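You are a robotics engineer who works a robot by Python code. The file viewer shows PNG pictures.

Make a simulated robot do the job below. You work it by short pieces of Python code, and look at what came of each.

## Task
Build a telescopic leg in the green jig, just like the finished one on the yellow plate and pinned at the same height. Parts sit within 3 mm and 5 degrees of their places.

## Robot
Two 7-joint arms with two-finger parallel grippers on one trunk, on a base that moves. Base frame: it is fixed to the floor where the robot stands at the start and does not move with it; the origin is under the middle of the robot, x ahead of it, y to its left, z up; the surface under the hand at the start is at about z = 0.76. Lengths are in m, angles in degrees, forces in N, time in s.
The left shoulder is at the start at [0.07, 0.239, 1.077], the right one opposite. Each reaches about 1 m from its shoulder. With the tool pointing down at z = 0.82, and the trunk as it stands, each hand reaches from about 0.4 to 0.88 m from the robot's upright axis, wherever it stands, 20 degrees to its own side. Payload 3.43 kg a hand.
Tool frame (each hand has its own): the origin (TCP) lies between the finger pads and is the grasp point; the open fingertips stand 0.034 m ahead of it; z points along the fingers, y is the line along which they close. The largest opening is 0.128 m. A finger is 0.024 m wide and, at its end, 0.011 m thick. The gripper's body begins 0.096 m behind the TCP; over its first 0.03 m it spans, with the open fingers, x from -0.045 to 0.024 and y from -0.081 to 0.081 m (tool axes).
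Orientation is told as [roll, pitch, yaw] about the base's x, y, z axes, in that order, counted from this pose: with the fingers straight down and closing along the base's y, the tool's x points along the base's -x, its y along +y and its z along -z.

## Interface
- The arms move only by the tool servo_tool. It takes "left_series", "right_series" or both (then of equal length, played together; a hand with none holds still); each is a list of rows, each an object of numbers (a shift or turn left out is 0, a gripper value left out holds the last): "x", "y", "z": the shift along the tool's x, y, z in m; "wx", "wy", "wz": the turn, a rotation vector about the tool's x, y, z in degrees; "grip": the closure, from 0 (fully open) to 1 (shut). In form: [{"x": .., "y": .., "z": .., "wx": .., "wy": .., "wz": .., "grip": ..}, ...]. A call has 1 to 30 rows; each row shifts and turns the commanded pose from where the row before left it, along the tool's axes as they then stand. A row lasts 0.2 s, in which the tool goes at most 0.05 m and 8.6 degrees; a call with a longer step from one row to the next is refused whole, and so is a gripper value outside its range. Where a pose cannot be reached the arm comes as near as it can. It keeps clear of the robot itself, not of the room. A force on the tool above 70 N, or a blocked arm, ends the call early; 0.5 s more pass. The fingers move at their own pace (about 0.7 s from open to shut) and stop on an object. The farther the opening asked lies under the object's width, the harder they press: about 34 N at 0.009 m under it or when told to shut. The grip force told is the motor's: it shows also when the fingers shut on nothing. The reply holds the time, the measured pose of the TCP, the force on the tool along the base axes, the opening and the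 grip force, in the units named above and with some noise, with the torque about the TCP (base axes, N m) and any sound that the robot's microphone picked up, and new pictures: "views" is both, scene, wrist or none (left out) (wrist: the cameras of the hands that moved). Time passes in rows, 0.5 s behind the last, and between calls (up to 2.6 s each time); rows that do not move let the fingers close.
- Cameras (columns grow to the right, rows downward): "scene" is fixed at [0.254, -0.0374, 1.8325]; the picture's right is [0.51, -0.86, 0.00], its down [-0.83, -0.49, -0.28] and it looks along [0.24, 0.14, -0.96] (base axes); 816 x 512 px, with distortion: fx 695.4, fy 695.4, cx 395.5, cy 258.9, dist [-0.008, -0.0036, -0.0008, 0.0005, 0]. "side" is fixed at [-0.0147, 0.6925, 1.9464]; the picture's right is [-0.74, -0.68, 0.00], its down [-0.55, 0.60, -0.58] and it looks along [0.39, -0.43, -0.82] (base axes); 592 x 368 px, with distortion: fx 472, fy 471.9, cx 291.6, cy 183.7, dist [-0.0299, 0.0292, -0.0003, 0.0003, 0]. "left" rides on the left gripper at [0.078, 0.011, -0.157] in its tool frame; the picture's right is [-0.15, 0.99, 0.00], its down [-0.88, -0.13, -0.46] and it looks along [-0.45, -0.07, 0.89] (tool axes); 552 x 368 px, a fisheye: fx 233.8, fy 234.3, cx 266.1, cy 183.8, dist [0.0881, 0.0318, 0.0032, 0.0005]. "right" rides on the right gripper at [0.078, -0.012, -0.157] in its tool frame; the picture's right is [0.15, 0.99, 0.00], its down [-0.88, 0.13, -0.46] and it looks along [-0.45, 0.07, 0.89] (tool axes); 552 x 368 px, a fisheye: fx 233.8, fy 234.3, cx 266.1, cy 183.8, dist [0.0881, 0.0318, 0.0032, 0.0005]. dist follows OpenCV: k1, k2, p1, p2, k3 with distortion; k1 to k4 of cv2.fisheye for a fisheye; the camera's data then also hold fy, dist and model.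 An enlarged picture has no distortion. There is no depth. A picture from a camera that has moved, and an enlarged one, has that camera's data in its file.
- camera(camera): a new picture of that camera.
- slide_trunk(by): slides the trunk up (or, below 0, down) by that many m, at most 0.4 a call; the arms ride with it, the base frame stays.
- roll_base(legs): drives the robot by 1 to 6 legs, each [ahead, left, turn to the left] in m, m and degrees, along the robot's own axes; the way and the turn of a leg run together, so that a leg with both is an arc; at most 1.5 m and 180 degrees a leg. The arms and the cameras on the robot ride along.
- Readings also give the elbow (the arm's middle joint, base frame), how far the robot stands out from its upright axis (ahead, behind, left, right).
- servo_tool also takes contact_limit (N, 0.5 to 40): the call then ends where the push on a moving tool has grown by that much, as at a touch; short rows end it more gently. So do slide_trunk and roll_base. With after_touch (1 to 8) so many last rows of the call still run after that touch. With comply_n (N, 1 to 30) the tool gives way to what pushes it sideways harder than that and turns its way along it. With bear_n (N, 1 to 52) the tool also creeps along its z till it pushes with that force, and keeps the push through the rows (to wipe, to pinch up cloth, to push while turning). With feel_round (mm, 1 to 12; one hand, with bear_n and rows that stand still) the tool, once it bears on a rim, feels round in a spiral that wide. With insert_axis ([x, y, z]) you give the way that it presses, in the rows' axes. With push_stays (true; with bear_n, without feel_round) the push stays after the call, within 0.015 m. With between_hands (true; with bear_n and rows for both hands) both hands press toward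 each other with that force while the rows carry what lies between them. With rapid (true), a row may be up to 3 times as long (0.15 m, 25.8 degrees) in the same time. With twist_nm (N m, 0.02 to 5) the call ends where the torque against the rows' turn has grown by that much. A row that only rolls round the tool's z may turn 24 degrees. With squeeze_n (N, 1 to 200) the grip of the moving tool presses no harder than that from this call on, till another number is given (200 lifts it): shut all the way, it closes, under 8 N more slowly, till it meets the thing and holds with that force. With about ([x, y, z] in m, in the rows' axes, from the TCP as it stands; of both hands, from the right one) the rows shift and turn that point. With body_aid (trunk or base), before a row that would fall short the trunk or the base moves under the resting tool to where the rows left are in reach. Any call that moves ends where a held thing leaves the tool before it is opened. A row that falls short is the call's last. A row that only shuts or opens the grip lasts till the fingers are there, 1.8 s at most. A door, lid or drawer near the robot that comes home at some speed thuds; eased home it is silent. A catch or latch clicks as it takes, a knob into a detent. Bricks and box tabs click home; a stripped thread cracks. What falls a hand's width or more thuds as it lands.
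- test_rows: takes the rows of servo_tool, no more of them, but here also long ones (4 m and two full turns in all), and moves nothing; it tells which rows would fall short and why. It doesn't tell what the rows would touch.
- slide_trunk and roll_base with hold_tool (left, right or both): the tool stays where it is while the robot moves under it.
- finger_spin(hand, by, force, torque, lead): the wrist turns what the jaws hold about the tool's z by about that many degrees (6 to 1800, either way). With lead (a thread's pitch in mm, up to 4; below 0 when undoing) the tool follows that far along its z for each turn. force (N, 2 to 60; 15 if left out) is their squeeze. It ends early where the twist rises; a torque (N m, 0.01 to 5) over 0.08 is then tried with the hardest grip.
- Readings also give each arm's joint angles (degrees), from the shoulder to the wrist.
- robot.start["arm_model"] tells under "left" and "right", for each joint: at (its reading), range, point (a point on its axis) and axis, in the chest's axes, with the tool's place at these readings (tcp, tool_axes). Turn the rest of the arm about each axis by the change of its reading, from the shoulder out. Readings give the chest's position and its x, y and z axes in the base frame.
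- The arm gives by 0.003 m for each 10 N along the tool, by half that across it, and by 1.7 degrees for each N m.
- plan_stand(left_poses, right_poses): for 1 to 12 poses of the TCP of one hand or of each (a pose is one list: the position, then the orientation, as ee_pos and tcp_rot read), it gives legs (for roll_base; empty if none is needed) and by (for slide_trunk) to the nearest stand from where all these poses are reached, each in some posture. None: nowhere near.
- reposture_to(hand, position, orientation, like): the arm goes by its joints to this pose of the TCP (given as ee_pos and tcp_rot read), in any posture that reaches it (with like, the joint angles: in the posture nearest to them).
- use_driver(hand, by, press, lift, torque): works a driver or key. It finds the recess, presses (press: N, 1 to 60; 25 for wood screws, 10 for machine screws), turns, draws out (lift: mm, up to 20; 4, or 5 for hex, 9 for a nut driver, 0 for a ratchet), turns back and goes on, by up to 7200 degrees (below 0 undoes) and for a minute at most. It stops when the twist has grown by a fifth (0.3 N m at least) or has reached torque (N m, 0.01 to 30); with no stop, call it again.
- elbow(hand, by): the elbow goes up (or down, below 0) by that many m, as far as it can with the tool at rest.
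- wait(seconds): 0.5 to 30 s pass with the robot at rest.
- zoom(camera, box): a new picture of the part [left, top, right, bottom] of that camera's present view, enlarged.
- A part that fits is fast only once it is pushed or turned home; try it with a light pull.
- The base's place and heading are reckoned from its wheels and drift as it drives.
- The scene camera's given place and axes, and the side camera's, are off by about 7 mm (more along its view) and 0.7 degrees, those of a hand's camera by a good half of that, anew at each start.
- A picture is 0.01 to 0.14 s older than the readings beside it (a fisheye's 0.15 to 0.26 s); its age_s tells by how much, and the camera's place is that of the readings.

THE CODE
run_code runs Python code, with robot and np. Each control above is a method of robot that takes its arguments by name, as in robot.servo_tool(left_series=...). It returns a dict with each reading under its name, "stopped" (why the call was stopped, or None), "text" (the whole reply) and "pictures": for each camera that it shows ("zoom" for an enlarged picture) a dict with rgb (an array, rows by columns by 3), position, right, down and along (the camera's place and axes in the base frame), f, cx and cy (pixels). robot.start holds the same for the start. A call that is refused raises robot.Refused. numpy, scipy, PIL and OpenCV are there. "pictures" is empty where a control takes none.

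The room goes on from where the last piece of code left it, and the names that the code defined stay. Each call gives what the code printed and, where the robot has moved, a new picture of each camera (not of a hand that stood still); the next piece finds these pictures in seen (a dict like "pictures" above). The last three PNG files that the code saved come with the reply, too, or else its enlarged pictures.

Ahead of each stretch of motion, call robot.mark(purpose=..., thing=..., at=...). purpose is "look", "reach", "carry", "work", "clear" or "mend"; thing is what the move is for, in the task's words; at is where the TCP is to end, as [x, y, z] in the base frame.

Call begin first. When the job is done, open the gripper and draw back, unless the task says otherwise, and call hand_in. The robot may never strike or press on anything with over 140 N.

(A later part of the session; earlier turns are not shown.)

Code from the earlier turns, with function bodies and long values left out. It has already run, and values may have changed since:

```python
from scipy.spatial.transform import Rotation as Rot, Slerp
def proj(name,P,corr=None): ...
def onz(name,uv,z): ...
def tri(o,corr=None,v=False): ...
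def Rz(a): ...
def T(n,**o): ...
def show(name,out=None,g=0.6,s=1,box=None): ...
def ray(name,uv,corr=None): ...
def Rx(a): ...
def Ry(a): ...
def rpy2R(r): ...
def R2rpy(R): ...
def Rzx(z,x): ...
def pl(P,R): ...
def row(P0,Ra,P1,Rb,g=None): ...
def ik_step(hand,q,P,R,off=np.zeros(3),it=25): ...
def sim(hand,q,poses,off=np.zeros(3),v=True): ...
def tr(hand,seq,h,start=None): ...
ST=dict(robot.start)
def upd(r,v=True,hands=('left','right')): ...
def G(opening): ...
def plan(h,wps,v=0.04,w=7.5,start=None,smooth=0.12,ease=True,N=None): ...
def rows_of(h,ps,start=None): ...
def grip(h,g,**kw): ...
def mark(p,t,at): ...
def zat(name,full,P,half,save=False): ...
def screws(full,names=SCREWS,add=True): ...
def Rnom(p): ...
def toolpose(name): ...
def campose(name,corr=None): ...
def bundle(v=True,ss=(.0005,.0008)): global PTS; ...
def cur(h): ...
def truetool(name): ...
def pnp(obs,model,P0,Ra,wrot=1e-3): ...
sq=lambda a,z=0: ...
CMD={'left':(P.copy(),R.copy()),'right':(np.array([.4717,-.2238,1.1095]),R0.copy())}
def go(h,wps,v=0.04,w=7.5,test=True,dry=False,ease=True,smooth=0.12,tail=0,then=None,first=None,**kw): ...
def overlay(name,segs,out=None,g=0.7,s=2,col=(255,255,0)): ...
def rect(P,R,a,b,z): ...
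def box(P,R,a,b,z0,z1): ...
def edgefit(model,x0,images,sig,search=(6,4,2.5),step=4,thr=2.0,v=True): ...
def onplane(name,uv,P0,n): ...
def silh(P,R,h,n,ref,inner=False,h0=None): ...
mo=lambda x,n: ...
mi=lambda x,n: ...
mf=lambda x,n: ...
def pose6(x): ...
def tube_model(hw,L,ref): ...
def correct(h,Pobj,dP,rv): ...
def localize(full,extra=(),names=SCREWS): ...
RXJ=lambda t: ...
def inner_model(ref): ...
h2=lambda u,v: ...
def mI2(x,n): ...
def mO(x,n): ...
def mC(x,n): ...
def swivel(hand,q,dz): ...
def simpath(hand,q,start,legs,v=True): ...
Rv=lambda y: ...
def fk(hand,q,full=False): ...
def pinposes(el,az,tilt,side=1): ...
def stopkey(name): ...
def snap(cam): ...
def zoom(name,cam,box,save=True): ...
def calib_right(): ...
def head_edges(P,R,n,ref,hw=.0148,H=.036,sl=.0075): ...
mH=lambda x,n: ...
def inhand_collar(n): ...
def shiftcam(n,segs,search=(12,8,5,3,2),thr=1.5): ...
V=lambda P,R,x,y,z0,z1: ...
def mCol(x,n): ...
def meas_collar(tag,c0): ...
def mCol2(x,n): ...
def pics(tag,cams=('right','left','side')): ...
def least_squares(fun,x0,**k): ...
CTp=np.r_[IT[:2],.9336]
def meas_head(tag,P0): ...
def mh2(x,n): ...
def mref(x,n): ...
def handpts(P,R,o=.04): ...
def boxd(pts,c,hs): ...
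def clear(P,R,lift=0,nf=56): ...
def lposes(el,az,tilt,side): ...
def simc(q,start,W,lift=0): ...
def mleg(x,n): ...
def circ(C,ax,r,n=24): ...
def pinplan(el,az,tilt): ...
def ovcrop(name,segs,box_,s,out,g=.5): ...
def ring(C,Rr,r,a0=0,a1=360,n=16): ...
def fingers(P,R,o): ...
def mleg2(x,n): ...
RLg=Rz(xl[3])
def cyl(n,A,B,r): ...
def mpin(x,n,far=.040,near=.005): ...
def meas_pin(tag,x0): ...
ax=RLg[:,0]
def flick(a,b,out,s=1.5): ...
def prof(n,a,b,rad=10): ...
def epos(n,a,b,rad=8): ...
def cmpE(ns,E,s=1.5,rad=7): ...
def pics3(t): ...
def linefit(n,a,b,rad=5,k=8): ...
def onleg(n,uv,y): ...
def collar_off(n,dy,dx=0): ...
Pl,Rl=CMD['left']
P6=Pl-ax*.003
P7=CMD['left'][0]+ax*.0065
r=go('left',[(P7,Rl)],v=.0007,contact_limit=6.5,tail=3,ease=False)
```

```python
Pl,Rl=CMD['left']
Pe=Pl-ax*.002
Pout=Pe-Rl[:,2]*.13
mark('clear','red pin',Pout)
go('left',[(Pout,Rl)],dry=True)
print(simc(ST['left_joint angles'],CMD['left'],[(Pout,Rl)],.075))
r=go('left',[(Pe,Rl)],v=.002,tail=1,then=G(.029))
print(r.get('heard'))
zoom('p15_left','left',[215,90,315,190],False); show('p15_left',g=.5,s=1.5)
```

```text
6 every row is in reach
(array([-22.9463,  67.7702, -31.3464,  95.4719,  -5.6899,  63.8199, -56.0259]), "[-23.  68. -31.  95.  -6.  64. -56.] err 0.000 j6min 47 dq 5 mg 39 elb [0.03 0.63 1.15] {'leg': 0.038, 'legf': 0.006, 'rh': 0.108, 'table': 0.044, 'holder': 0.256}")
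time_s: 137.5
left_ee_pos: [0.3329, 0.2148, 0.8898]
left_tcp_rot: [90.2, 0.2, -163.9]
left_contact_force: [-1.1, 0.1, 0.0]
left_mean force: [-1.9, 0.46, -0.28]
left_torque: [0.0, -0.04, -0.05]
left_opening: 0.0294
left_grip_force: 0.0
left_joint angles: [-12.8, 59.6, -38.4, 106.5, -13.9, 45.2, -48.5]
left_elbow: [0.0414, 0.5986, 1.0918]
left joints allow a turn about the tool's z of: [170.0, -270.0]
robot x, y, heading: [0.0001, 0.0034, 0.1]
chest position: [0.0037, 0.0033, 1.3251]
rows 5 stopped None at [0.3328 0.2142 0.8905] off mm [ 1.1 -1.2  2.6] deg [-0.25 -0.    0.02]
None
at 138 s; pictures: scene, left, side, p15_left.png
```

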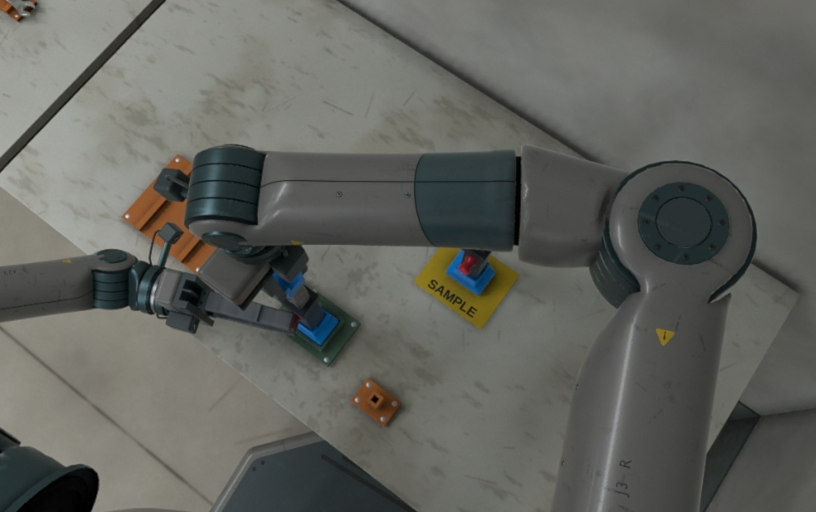

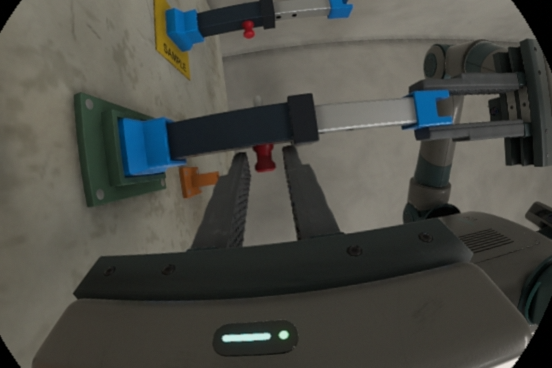

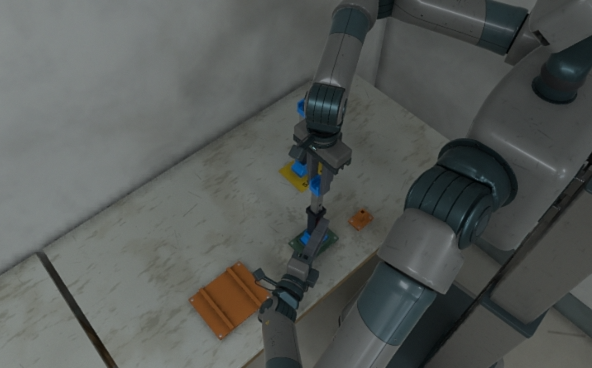

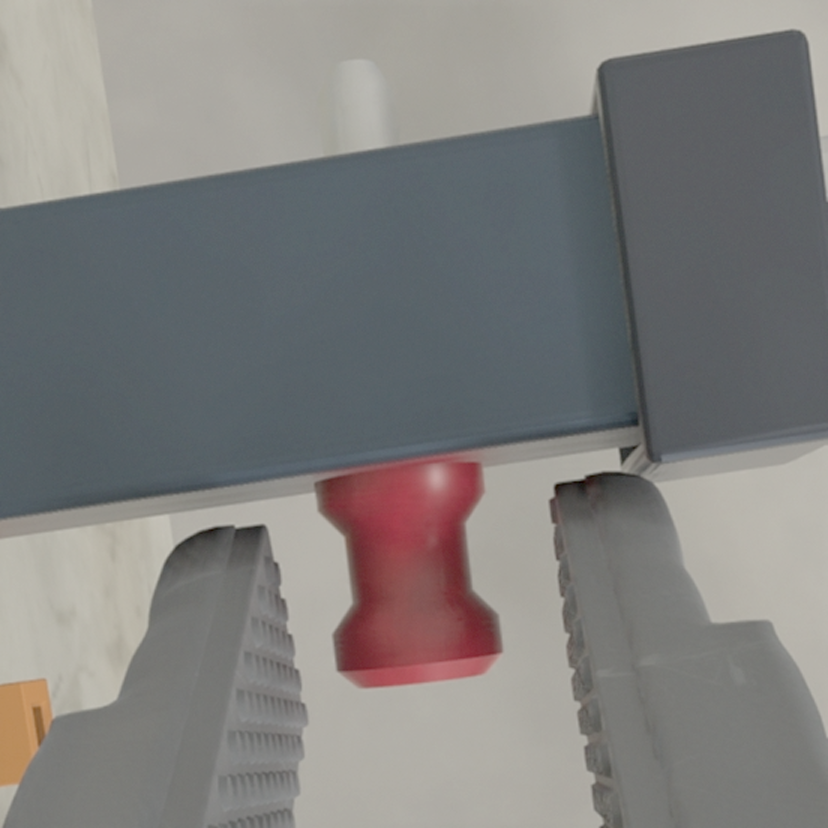

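```python
mark('clear','red pin',Pout)
r=go('left',[(Pout,Rl)],v=.025)
print(r.get('heard'))
```

```text
time_s: 139.6
left_ee_pos: [0.2972, 0.3387, 0.8897]
left_tcp_rot: [90.0, 0.1, -163.7]
left_contact_force: [0.0, -0.4, -0.5]
left_torque: [0.04, -0.04, 0.0]
left_opening: 0.0294
left_grip_force: 0.0
left_joint angles: [-22.8, 68.5, -31.9, 96.1, -4.9, 63.3, -56.4]
left_elbow: [0.0276, 0.633, 1.1556]
left joints allow a turn about the tool's z of: [170.0, -250.0]
robot x, y, heading: [0.0001, 0.0034, 0.1]
chest position: [0.0037, 0.0037, 1.3254]
rows 8 stopped None at [0.2977 0.3406 0.8899] off mm [2.3 0.4 2.3] deg [-0.17  0.1   0.06]
None
at 140 s; pictures: scene, left, side
```

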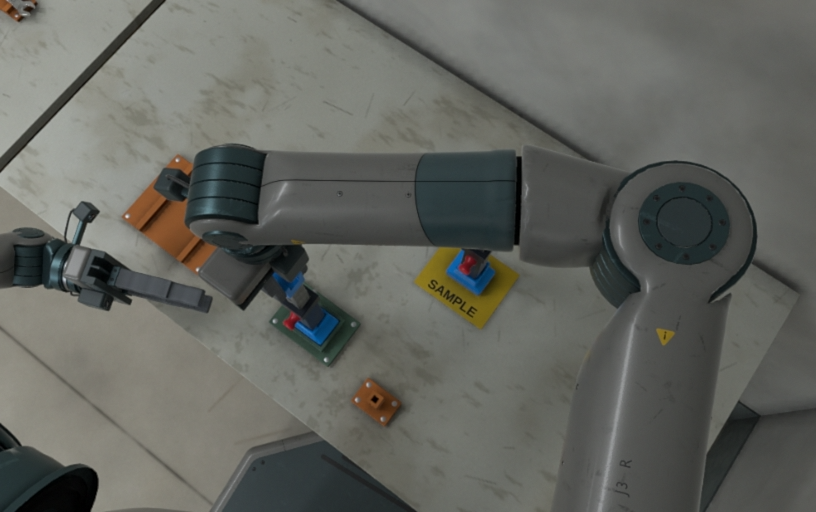

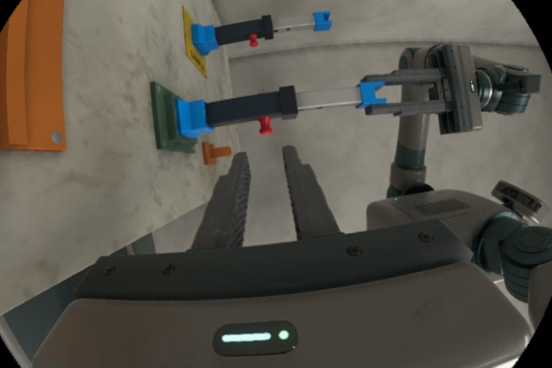

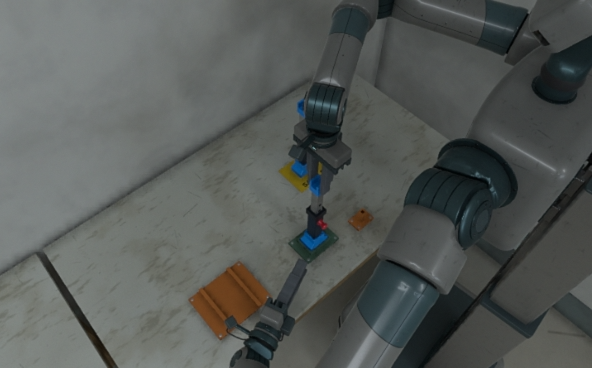

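```python
Pr,Rr=CMD['right']
th=26
Rt=Rot.from_rotvec(RLg[:,0]*th,degrees=True).as_matrix()@Rr
print('tool z',Rt[:,2])
Cc=np.r_[Pr[:2],.9240]+RLg[:,0]*.0015
Pg=Cc-Rt[:,2]*.026
Wc=[(Pg+[0,0,.045],Rt),(Pg,Rt)]
def legclear(ps,o):
    out=[]
    for P,R,g in ps:
        L=np.linspace
        body=np.array([[x,y,z] for x in L(-.045,.024,15) for y in L(-.03,.03,5) for z in L(-.096,-.15,8)])
        pts=np.r_[handpts(P,R,o),P+body@R.T]; q=(pts-np.r_[Pr[:2],0])@RLg
        d=lambda c,h: np.linalg.norm(np.maximum(np.abs(q-c)-h,0),axis=1).min()
        qs=(pts-np.array([.5635,.0155,0]))@RLg
        out.append([d([0,0,.995],[.0155,.0155,.062]),d([-.005,0,.89],[.034,.009,.009]),np.linalg.norm(np.maximum(np.abs(qs-[0,0,.9])-[.04,.03,.16],0),axis=1).min()])
    return np.round(np.min(out,0),4)
ps=go('right',Wc,v=.025,dry=True); print(legclear(ps,.075))
q1=simpath('right',ST['right_joint angles'],CMD['right'],[('collar',Wc)])
Wout=[(Pg-RLg[:,1]*.07+[0,0,.06],Rt),(Pg-RLg[:,1]*.17+[0,0,.16],Rt)]
q2=simpath('right',q1,(Pg,Rt),[('out',Wout)]); print(legclear(plan('right',Wout,start=(Pg,Rt)),.075))
```

```text
tool z [ 0.0416  0.4333 -0.9003]
8 every row is in reach
[0.0159 0.0125 0.0828]
   collar [  76.    4. -105.  118. -125.   62.   37.] err 0.0 wall 0.435 elbow [ 0.49 -0.24  1.21]
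   out [  94.   29.  -95.  144. -105.   63.   34.] err 0.0026 wall 0.26 elbow [ 0.46 -0.41  1.35]
[0.0205 0.0226 0.0828]
at 140 s; pictures: scene, side
```

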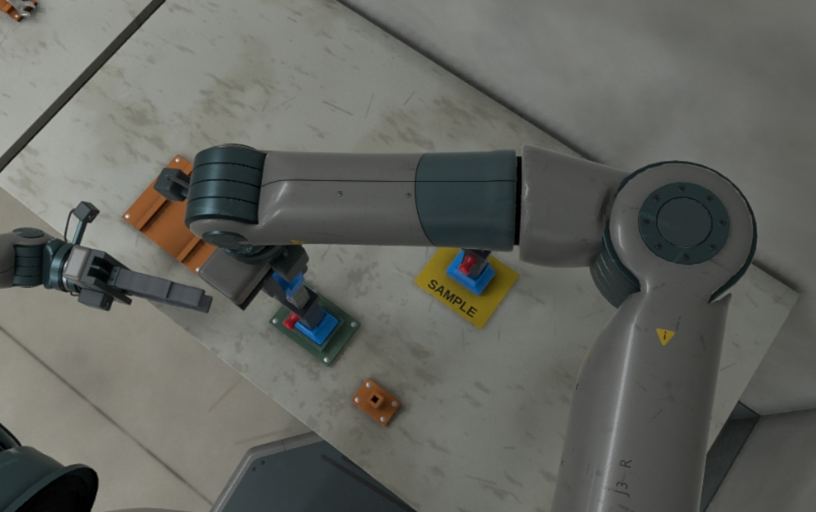

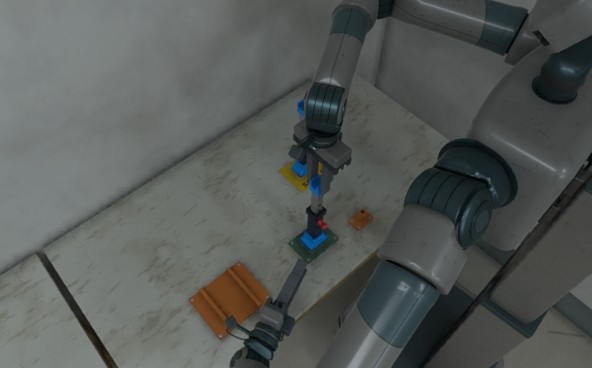

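```python
BOX={'leg':[165,40,395,190],'foot':[160,85,220,145],'col':[250,75,310,135],'head':[345,65,405,125]}
def lpics(t):
    for k,b in BOX.items(): zoom(f'{t}_{k}','left',b,False)
lpics('q0')
Pd=Pr+np.array([0,0,-.0015])+RLg[:,0]*.001
mark('clear','telescopic leg',Pd)
r=go('right',[(Pd,Rr)],v=.001,tail=2,then=G(.075))
print(r.get('heard'))
lpics('q1'); flick('q0_col','q1_col','f1.png'); flick('q0_foot','q1_foot','f2.png'); show('q1_leg',g=.55,s=2)
```

```text
time_s: 141.3
right_ee_pos: [0.3727, 0.1852, 1.0671]
right_tcp_rot: [0.0, 0.0, -95.4]
right_contact_force: [-0.5, -0.2, -0.4]
right_mean force: [0.2, -0.1, -0.3]
right_torque: [0.0, 0.03, 0.01]
right_opening: 0.075
right_grip_force: 0.0
right_joint angles: [93.0, -10.0, -95.7, 106.1, -89.0, 83.2, 31.4]
right_elbow: [0.4865, -0.1341, 1.3438]
right joints allow a turn about the tool's z of: [140.0, -200.0]
robot x, y, heading: [0.0001, 0.0034, 0.1]
chest position: [0.0035, 0.0036, 1.3254]
rows 7 stopped None at [0.3729 0.184  1.0654] off mm [ 0.1 -2.2  0.6] deg [ 0.11 -0.13 -0.2 ]
None
at 141 s; pictures: scene, right, side, f1.png, f2.png, q1_leg.png
```

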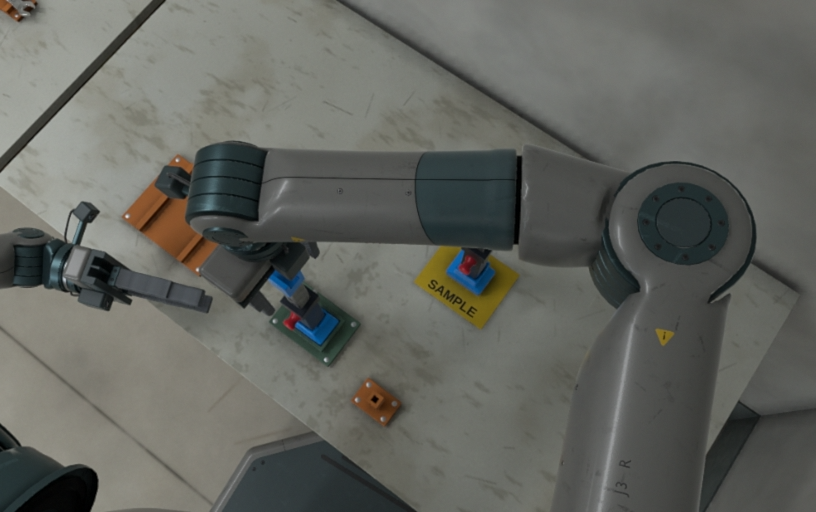

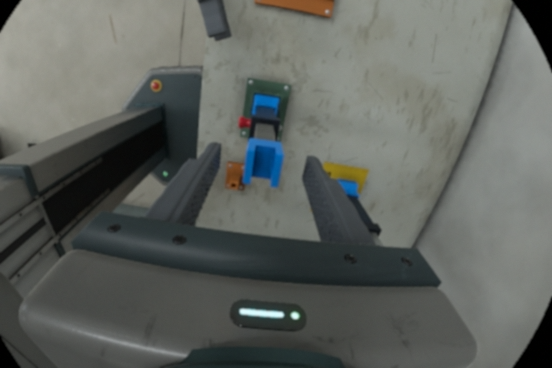

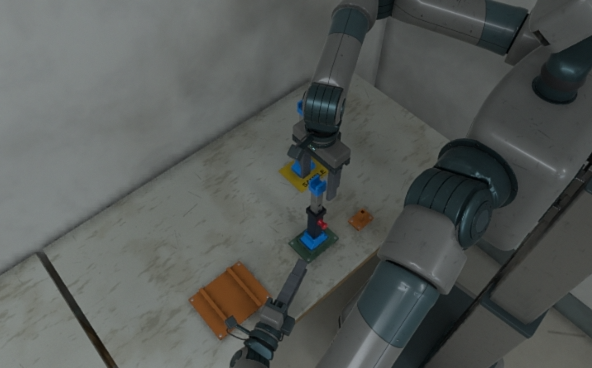

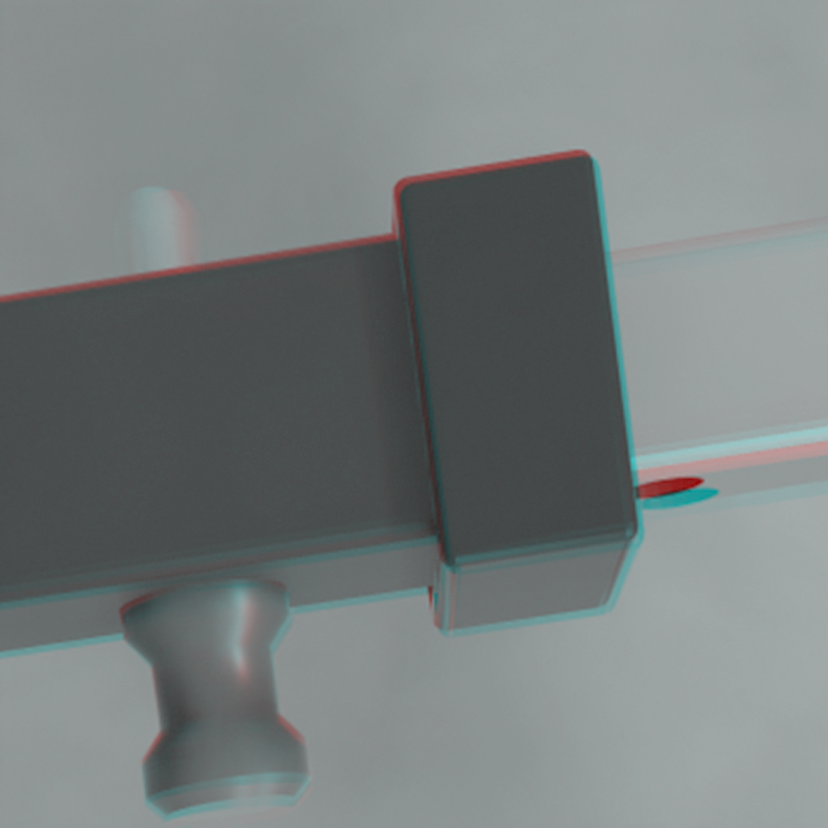

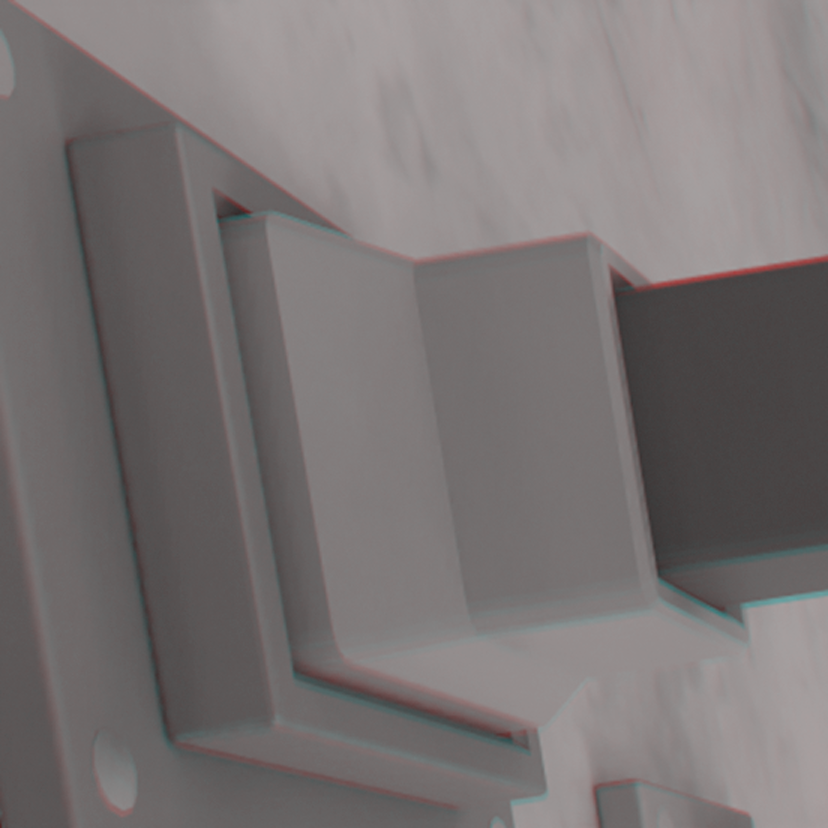

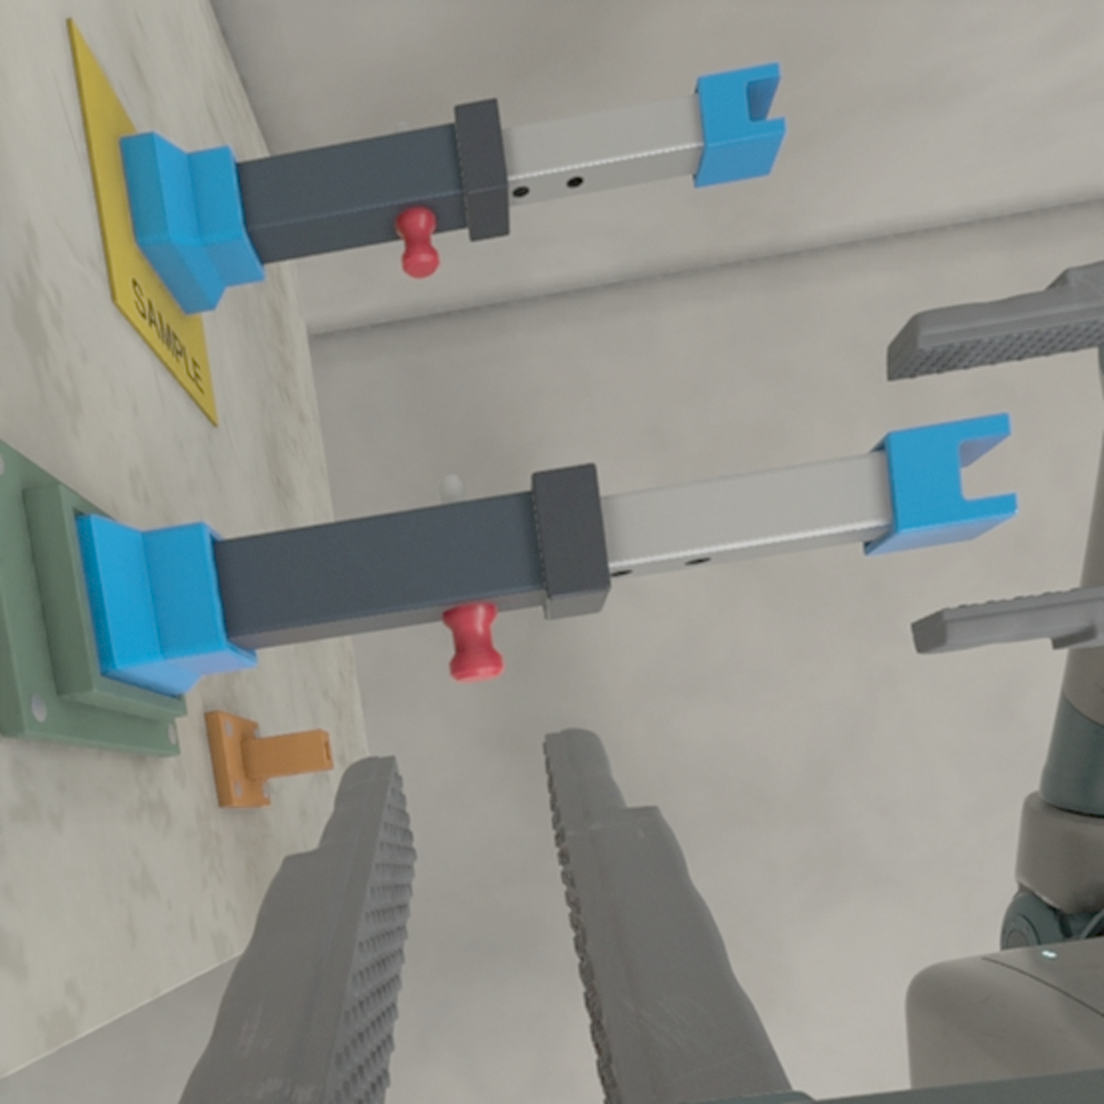

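```python
Cc=np.r_[Pr[:2],.9240]+RLg[:,0]*.0007
Pg=Cc-Rt[:,2]*.026
Wc=[(Pg+[0,0,.045],Rt,G(.075)),(Pg,Rt,G(.060))]
mark('mend','black collar',Pg)
r=go('right',Wc,v=.018,w=5,tail=1)
print(r.get('heard'))
lpics('q2'); show('q2_leg',g=.55,s=2)
a=snap('right'); zat('q2_r',a,Cc,55); show('q2_r',g=.5,s=2)
zoom('q2_side','side',[285,165,355,245],False); show('q2_side',g=.5,s=2)
```

```text
time_s: 143.6
right_ee_pos: [0.3732, 0.1736, 0.9476]
right_tcp_rot: [0.3, 26.1, -95.5]
right_contact_force: [-0.4, 0.4, -0.4]
right_torque: [0.02, -0.01, 0.0]
right_opening: 0.0617
right_grip_force: 0.1
right_joint angles: [75.9, 4.5, -104.7, 119.1, -126.3, 62.2, 38.0]
right_elbow: [0.4868, -0.2431, 1.2085]
right joints allow a turn about the tool's z of: [180.0, -190.0]
robot x, y, heading: [0.0001, 0.0034, 0.1]
chest position: [0.0036, 0.0029, 1.3248]
rows 11 stopped None at [0.3738 0.1736 0.9485] off mm [ 2.3 -1.3  1.1] deg [ 0.29 -0.27 -0.37]
None
at 144 s; pictures: scene, right, side, q2_leg.png, q2_r.png, q2_side.png
```

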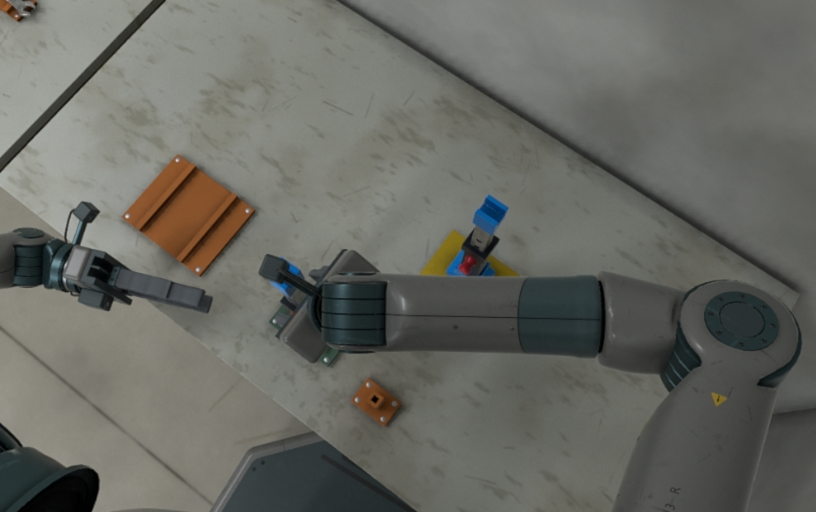

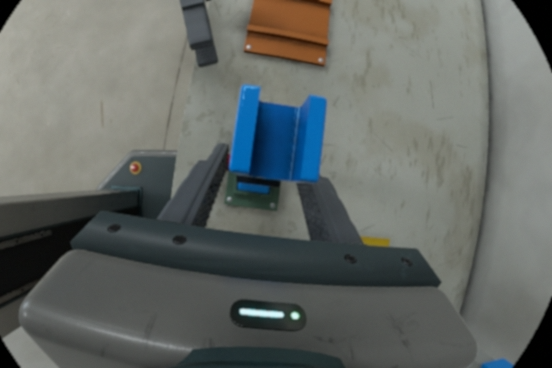

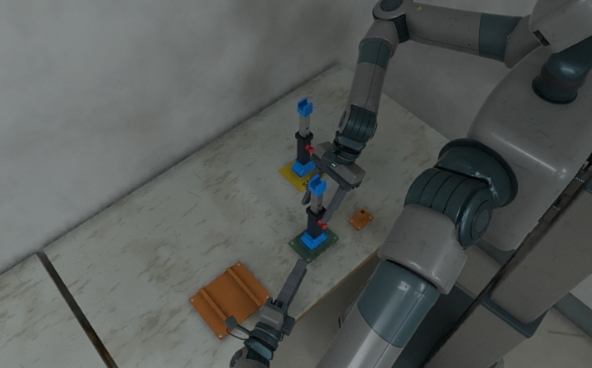

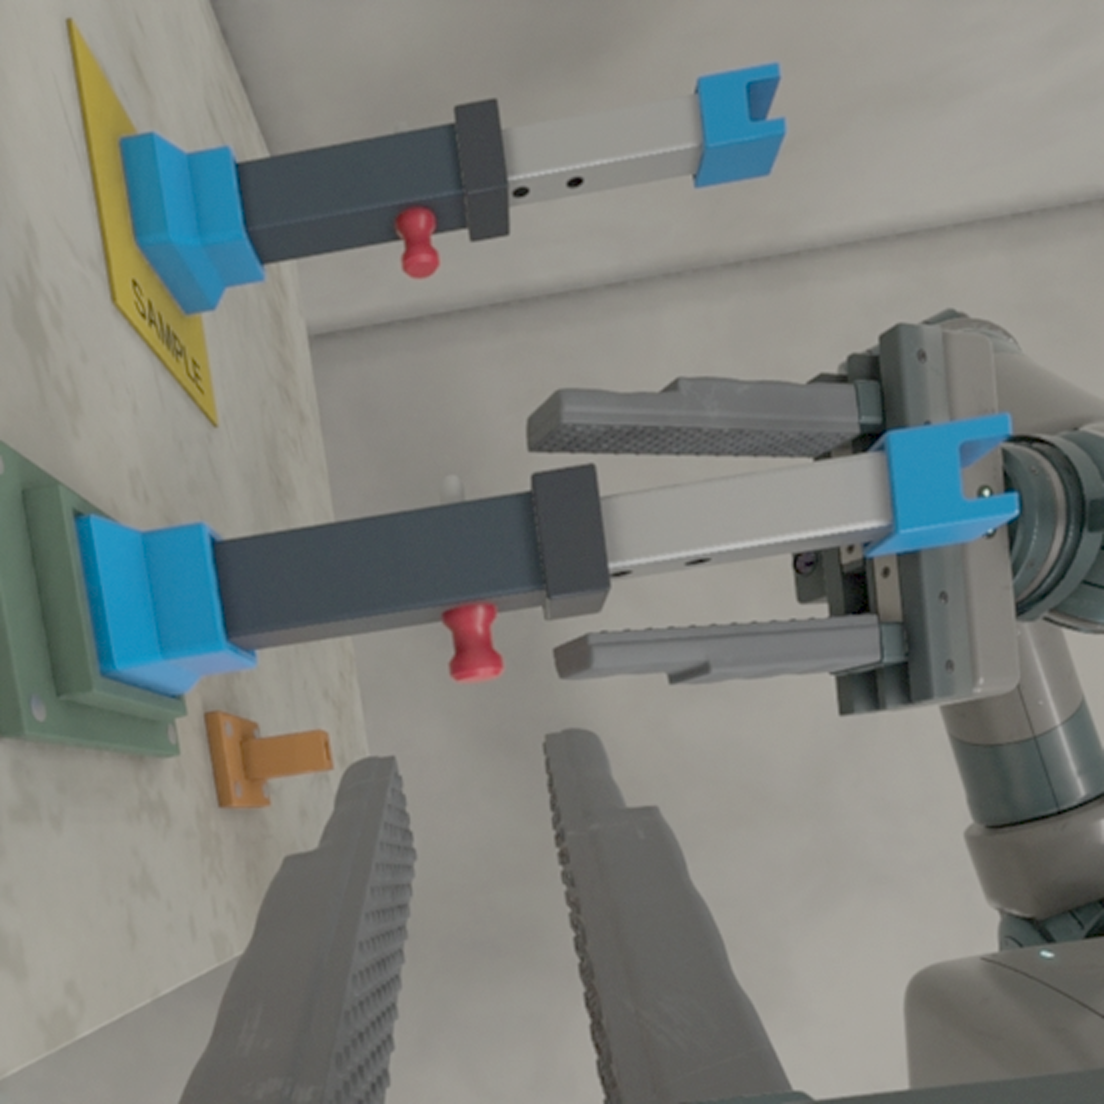

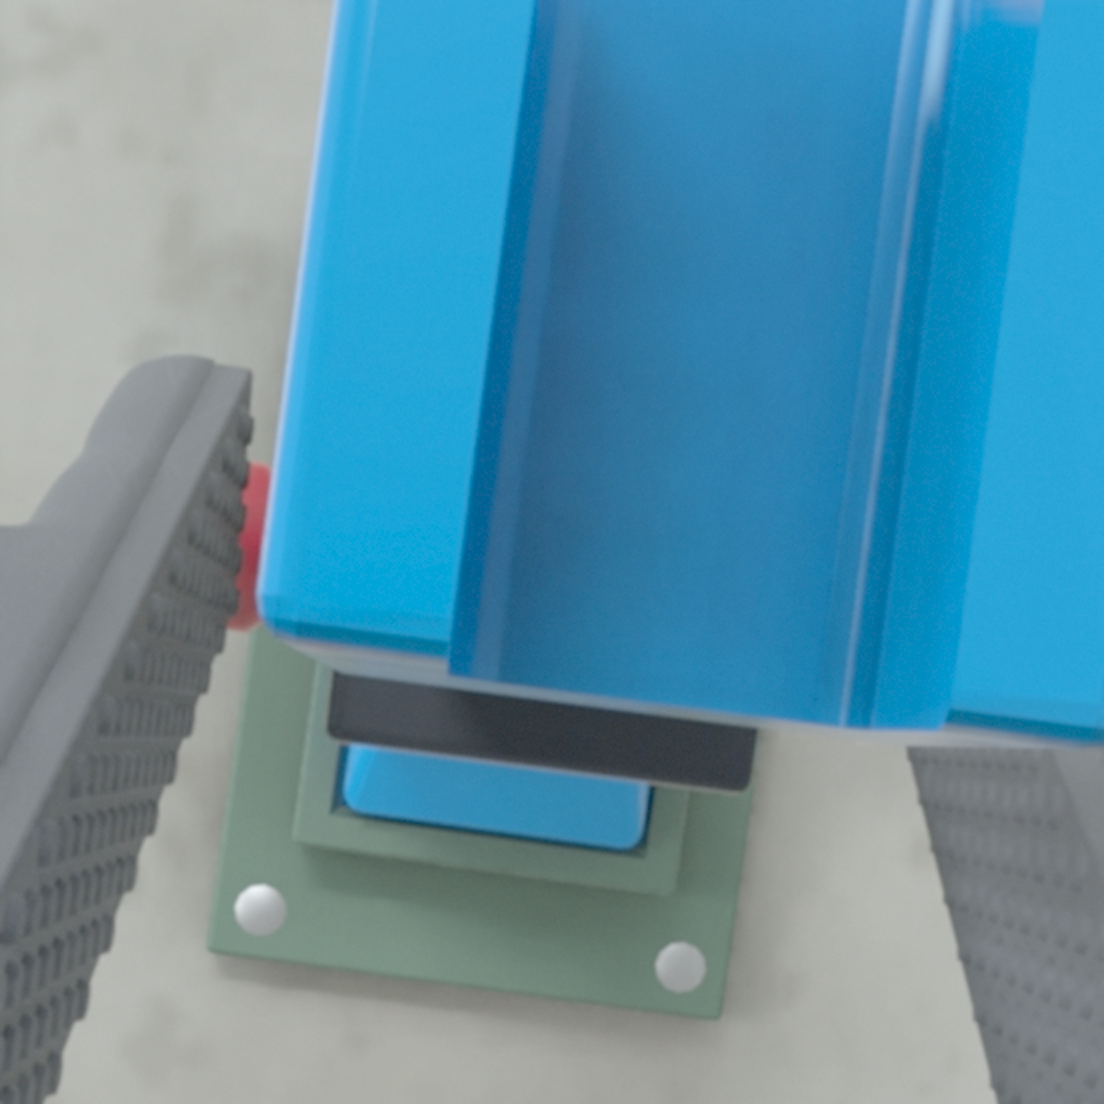

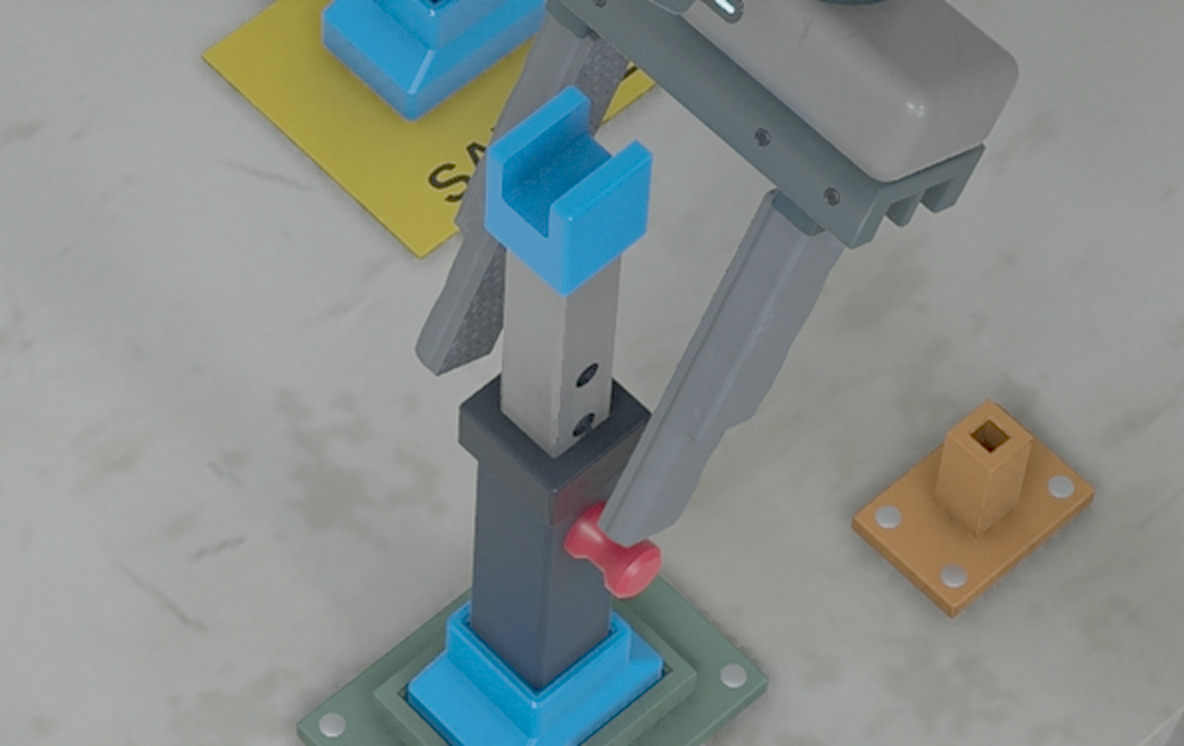

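```python
Pg2=Pg-RLg[:,0]*.0016
mark('mend','black collar',Pg2)
r=go('right',[(Pg2,Rt,G(.044))],v=.001,tail=1,then=1.0)
print(r.get('heard'))
lpics('q3'); flick('q2_col','q3_col','f1.png'); flick('q2_foot','q3_foot','f2.png')
```

```text
time_s: 145.7
right_ee_pos: [0.37, 0.1741, 0.9485]
right_tcp_rot: [0.2, 25.9, -95.5]
right_contact_force: [0.1, -1.3, 0.8]
right_mean force: [-0.07, -0.41, -0.24]
right_torque: [-0.14, 0.12, 0.02]
right_opening: 0.0377
right_grip_force: 34.0
right_joint angles: [75.8, 4.3, -104.7, 119.1, -126.3, 62.5, 38.1]
right_elbow: [0.4831, -0.2396, 1.2119]
right joints allow a turn about the tool's z of: [180.0, -190.0]
robot x, y, heading: [0.0001, 0.0034, 0.1]
chest position: [0.0035, 0.0028, 1.3248]
rows 6 stopped None at [0.3726 0.1742 0.9474] off mm [ 2.7 -0.9  0. ] deg [ 0.21 -0.14 -0.41]
None
at 146 s; pictures: scene, right, side, f1.png, f2.png
```

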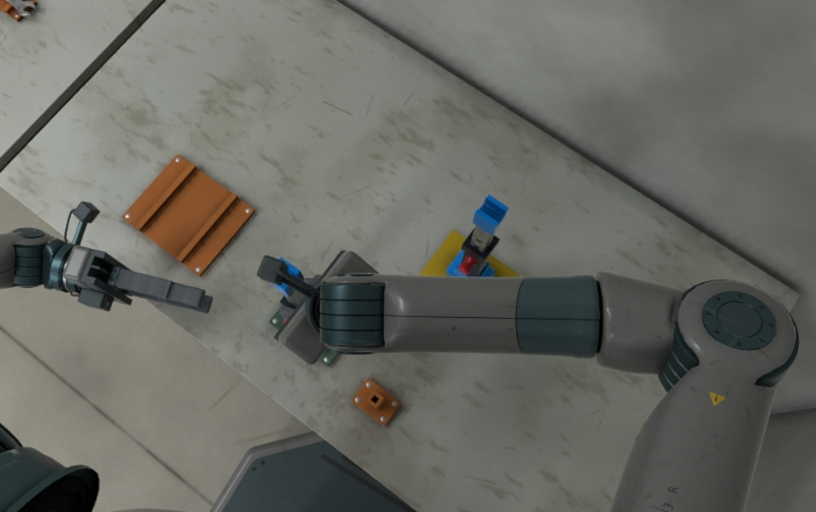

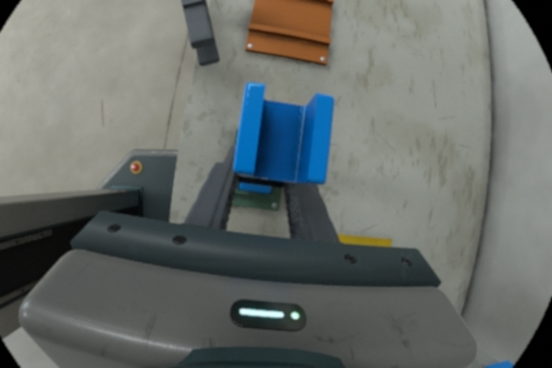

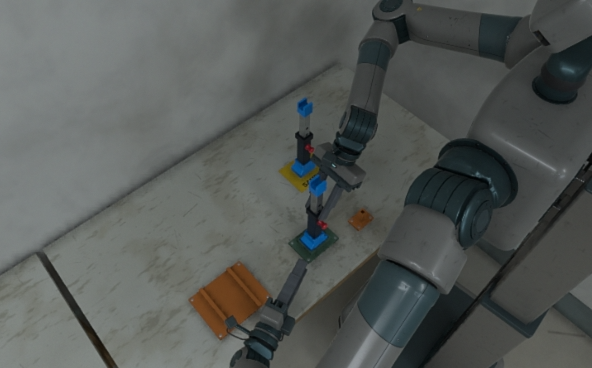

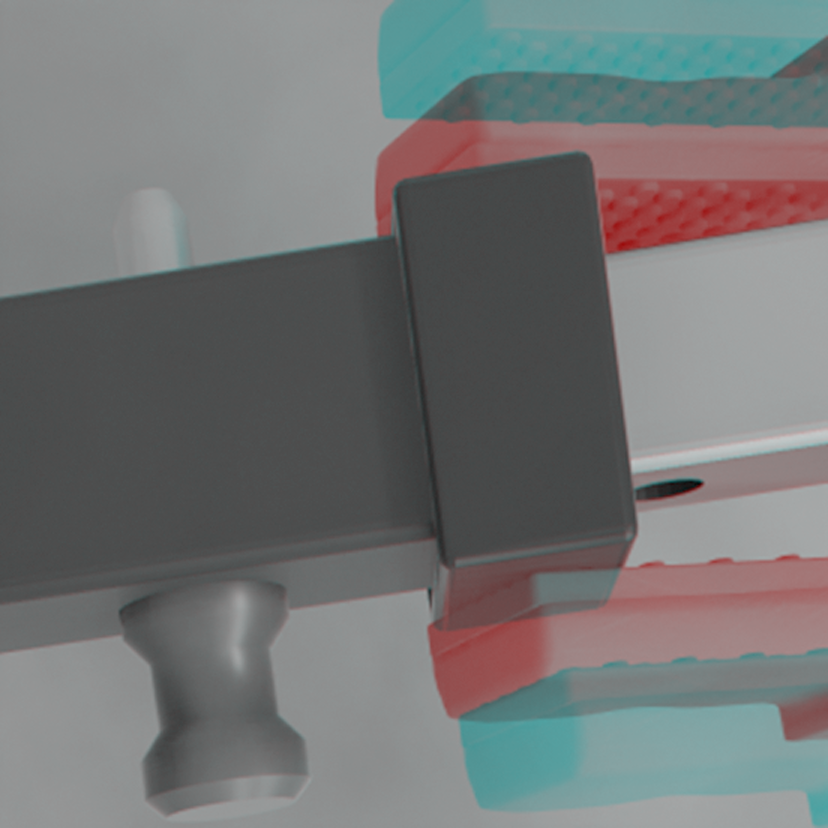

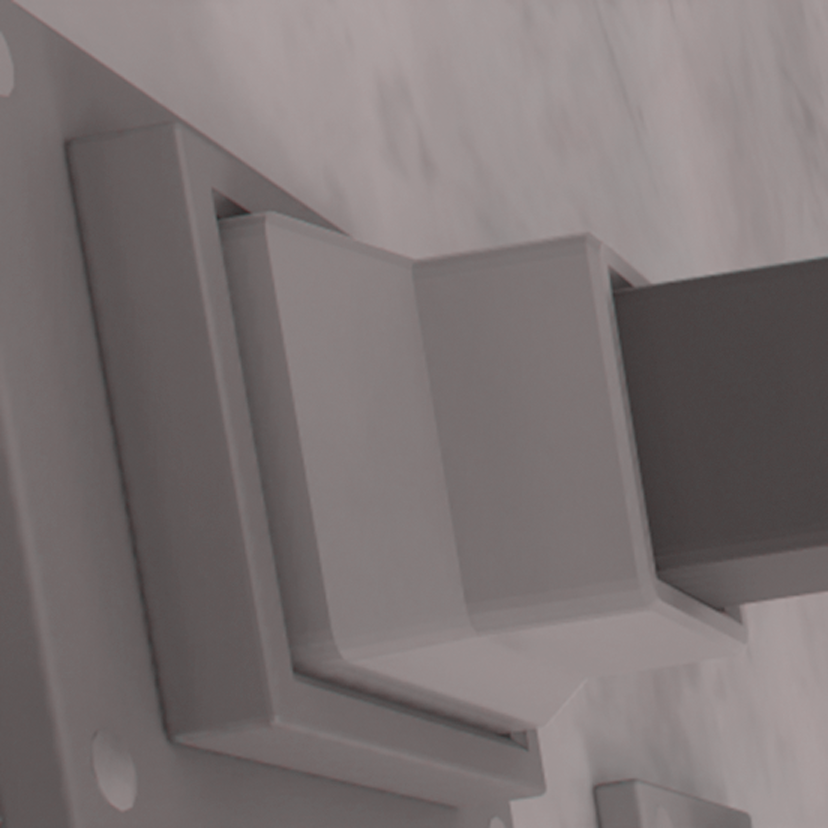

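```python
Pu=Pg2+[0,0,.0045]
mark('work','black collar',Pu)
r=go('right',[(Pu,Rt)],v=.001,tail=4,contact_limit=9,ease=False)
print(r.get('heard'))
lpics('q4'); flick('q3_col','q4_col','f1.png'); flick('q3_foot','q4_foot','f2.png'); flick('q3_head','q4_head','f3.png')
```

```text
time_s: 147.7
right_ee_pos: [0.3695, 0.1746, 0.9529]
right_tcp_rot: [0.5, 25.9, -95.4]
right_contact_force: [1.2, 0.0, 0.3]
right_mean force: [0.73, -0.4, -0.75]
right_torque: [-0.04, -0.01, -0.04]
right_opening: 0.0377
right_grip_force: 34.0
right_joint angles: [76.1, 4.2, -104.4, 119.5, -126.2, 62.9, 38.4]
right_elbow: [0.4851, -0.2368, 1.2137]
right joints allow a turn about the tool's z of: [180.0, -190.0]
robot x, y, heading: [0.0001, 0.0034, 0.1]
chest position: [0.0037, 0.0029, 1.3248]
heard: pop
rows 9 stopped None at [0.3719 0.1742 0.9508] off mm [ 2.  -1.  -1.1] deg [ 0.18 -0.35 -0.4 ]
pop
at 148 s; pictures: scene, right, side, f1.png, f2.png, f3.png
```

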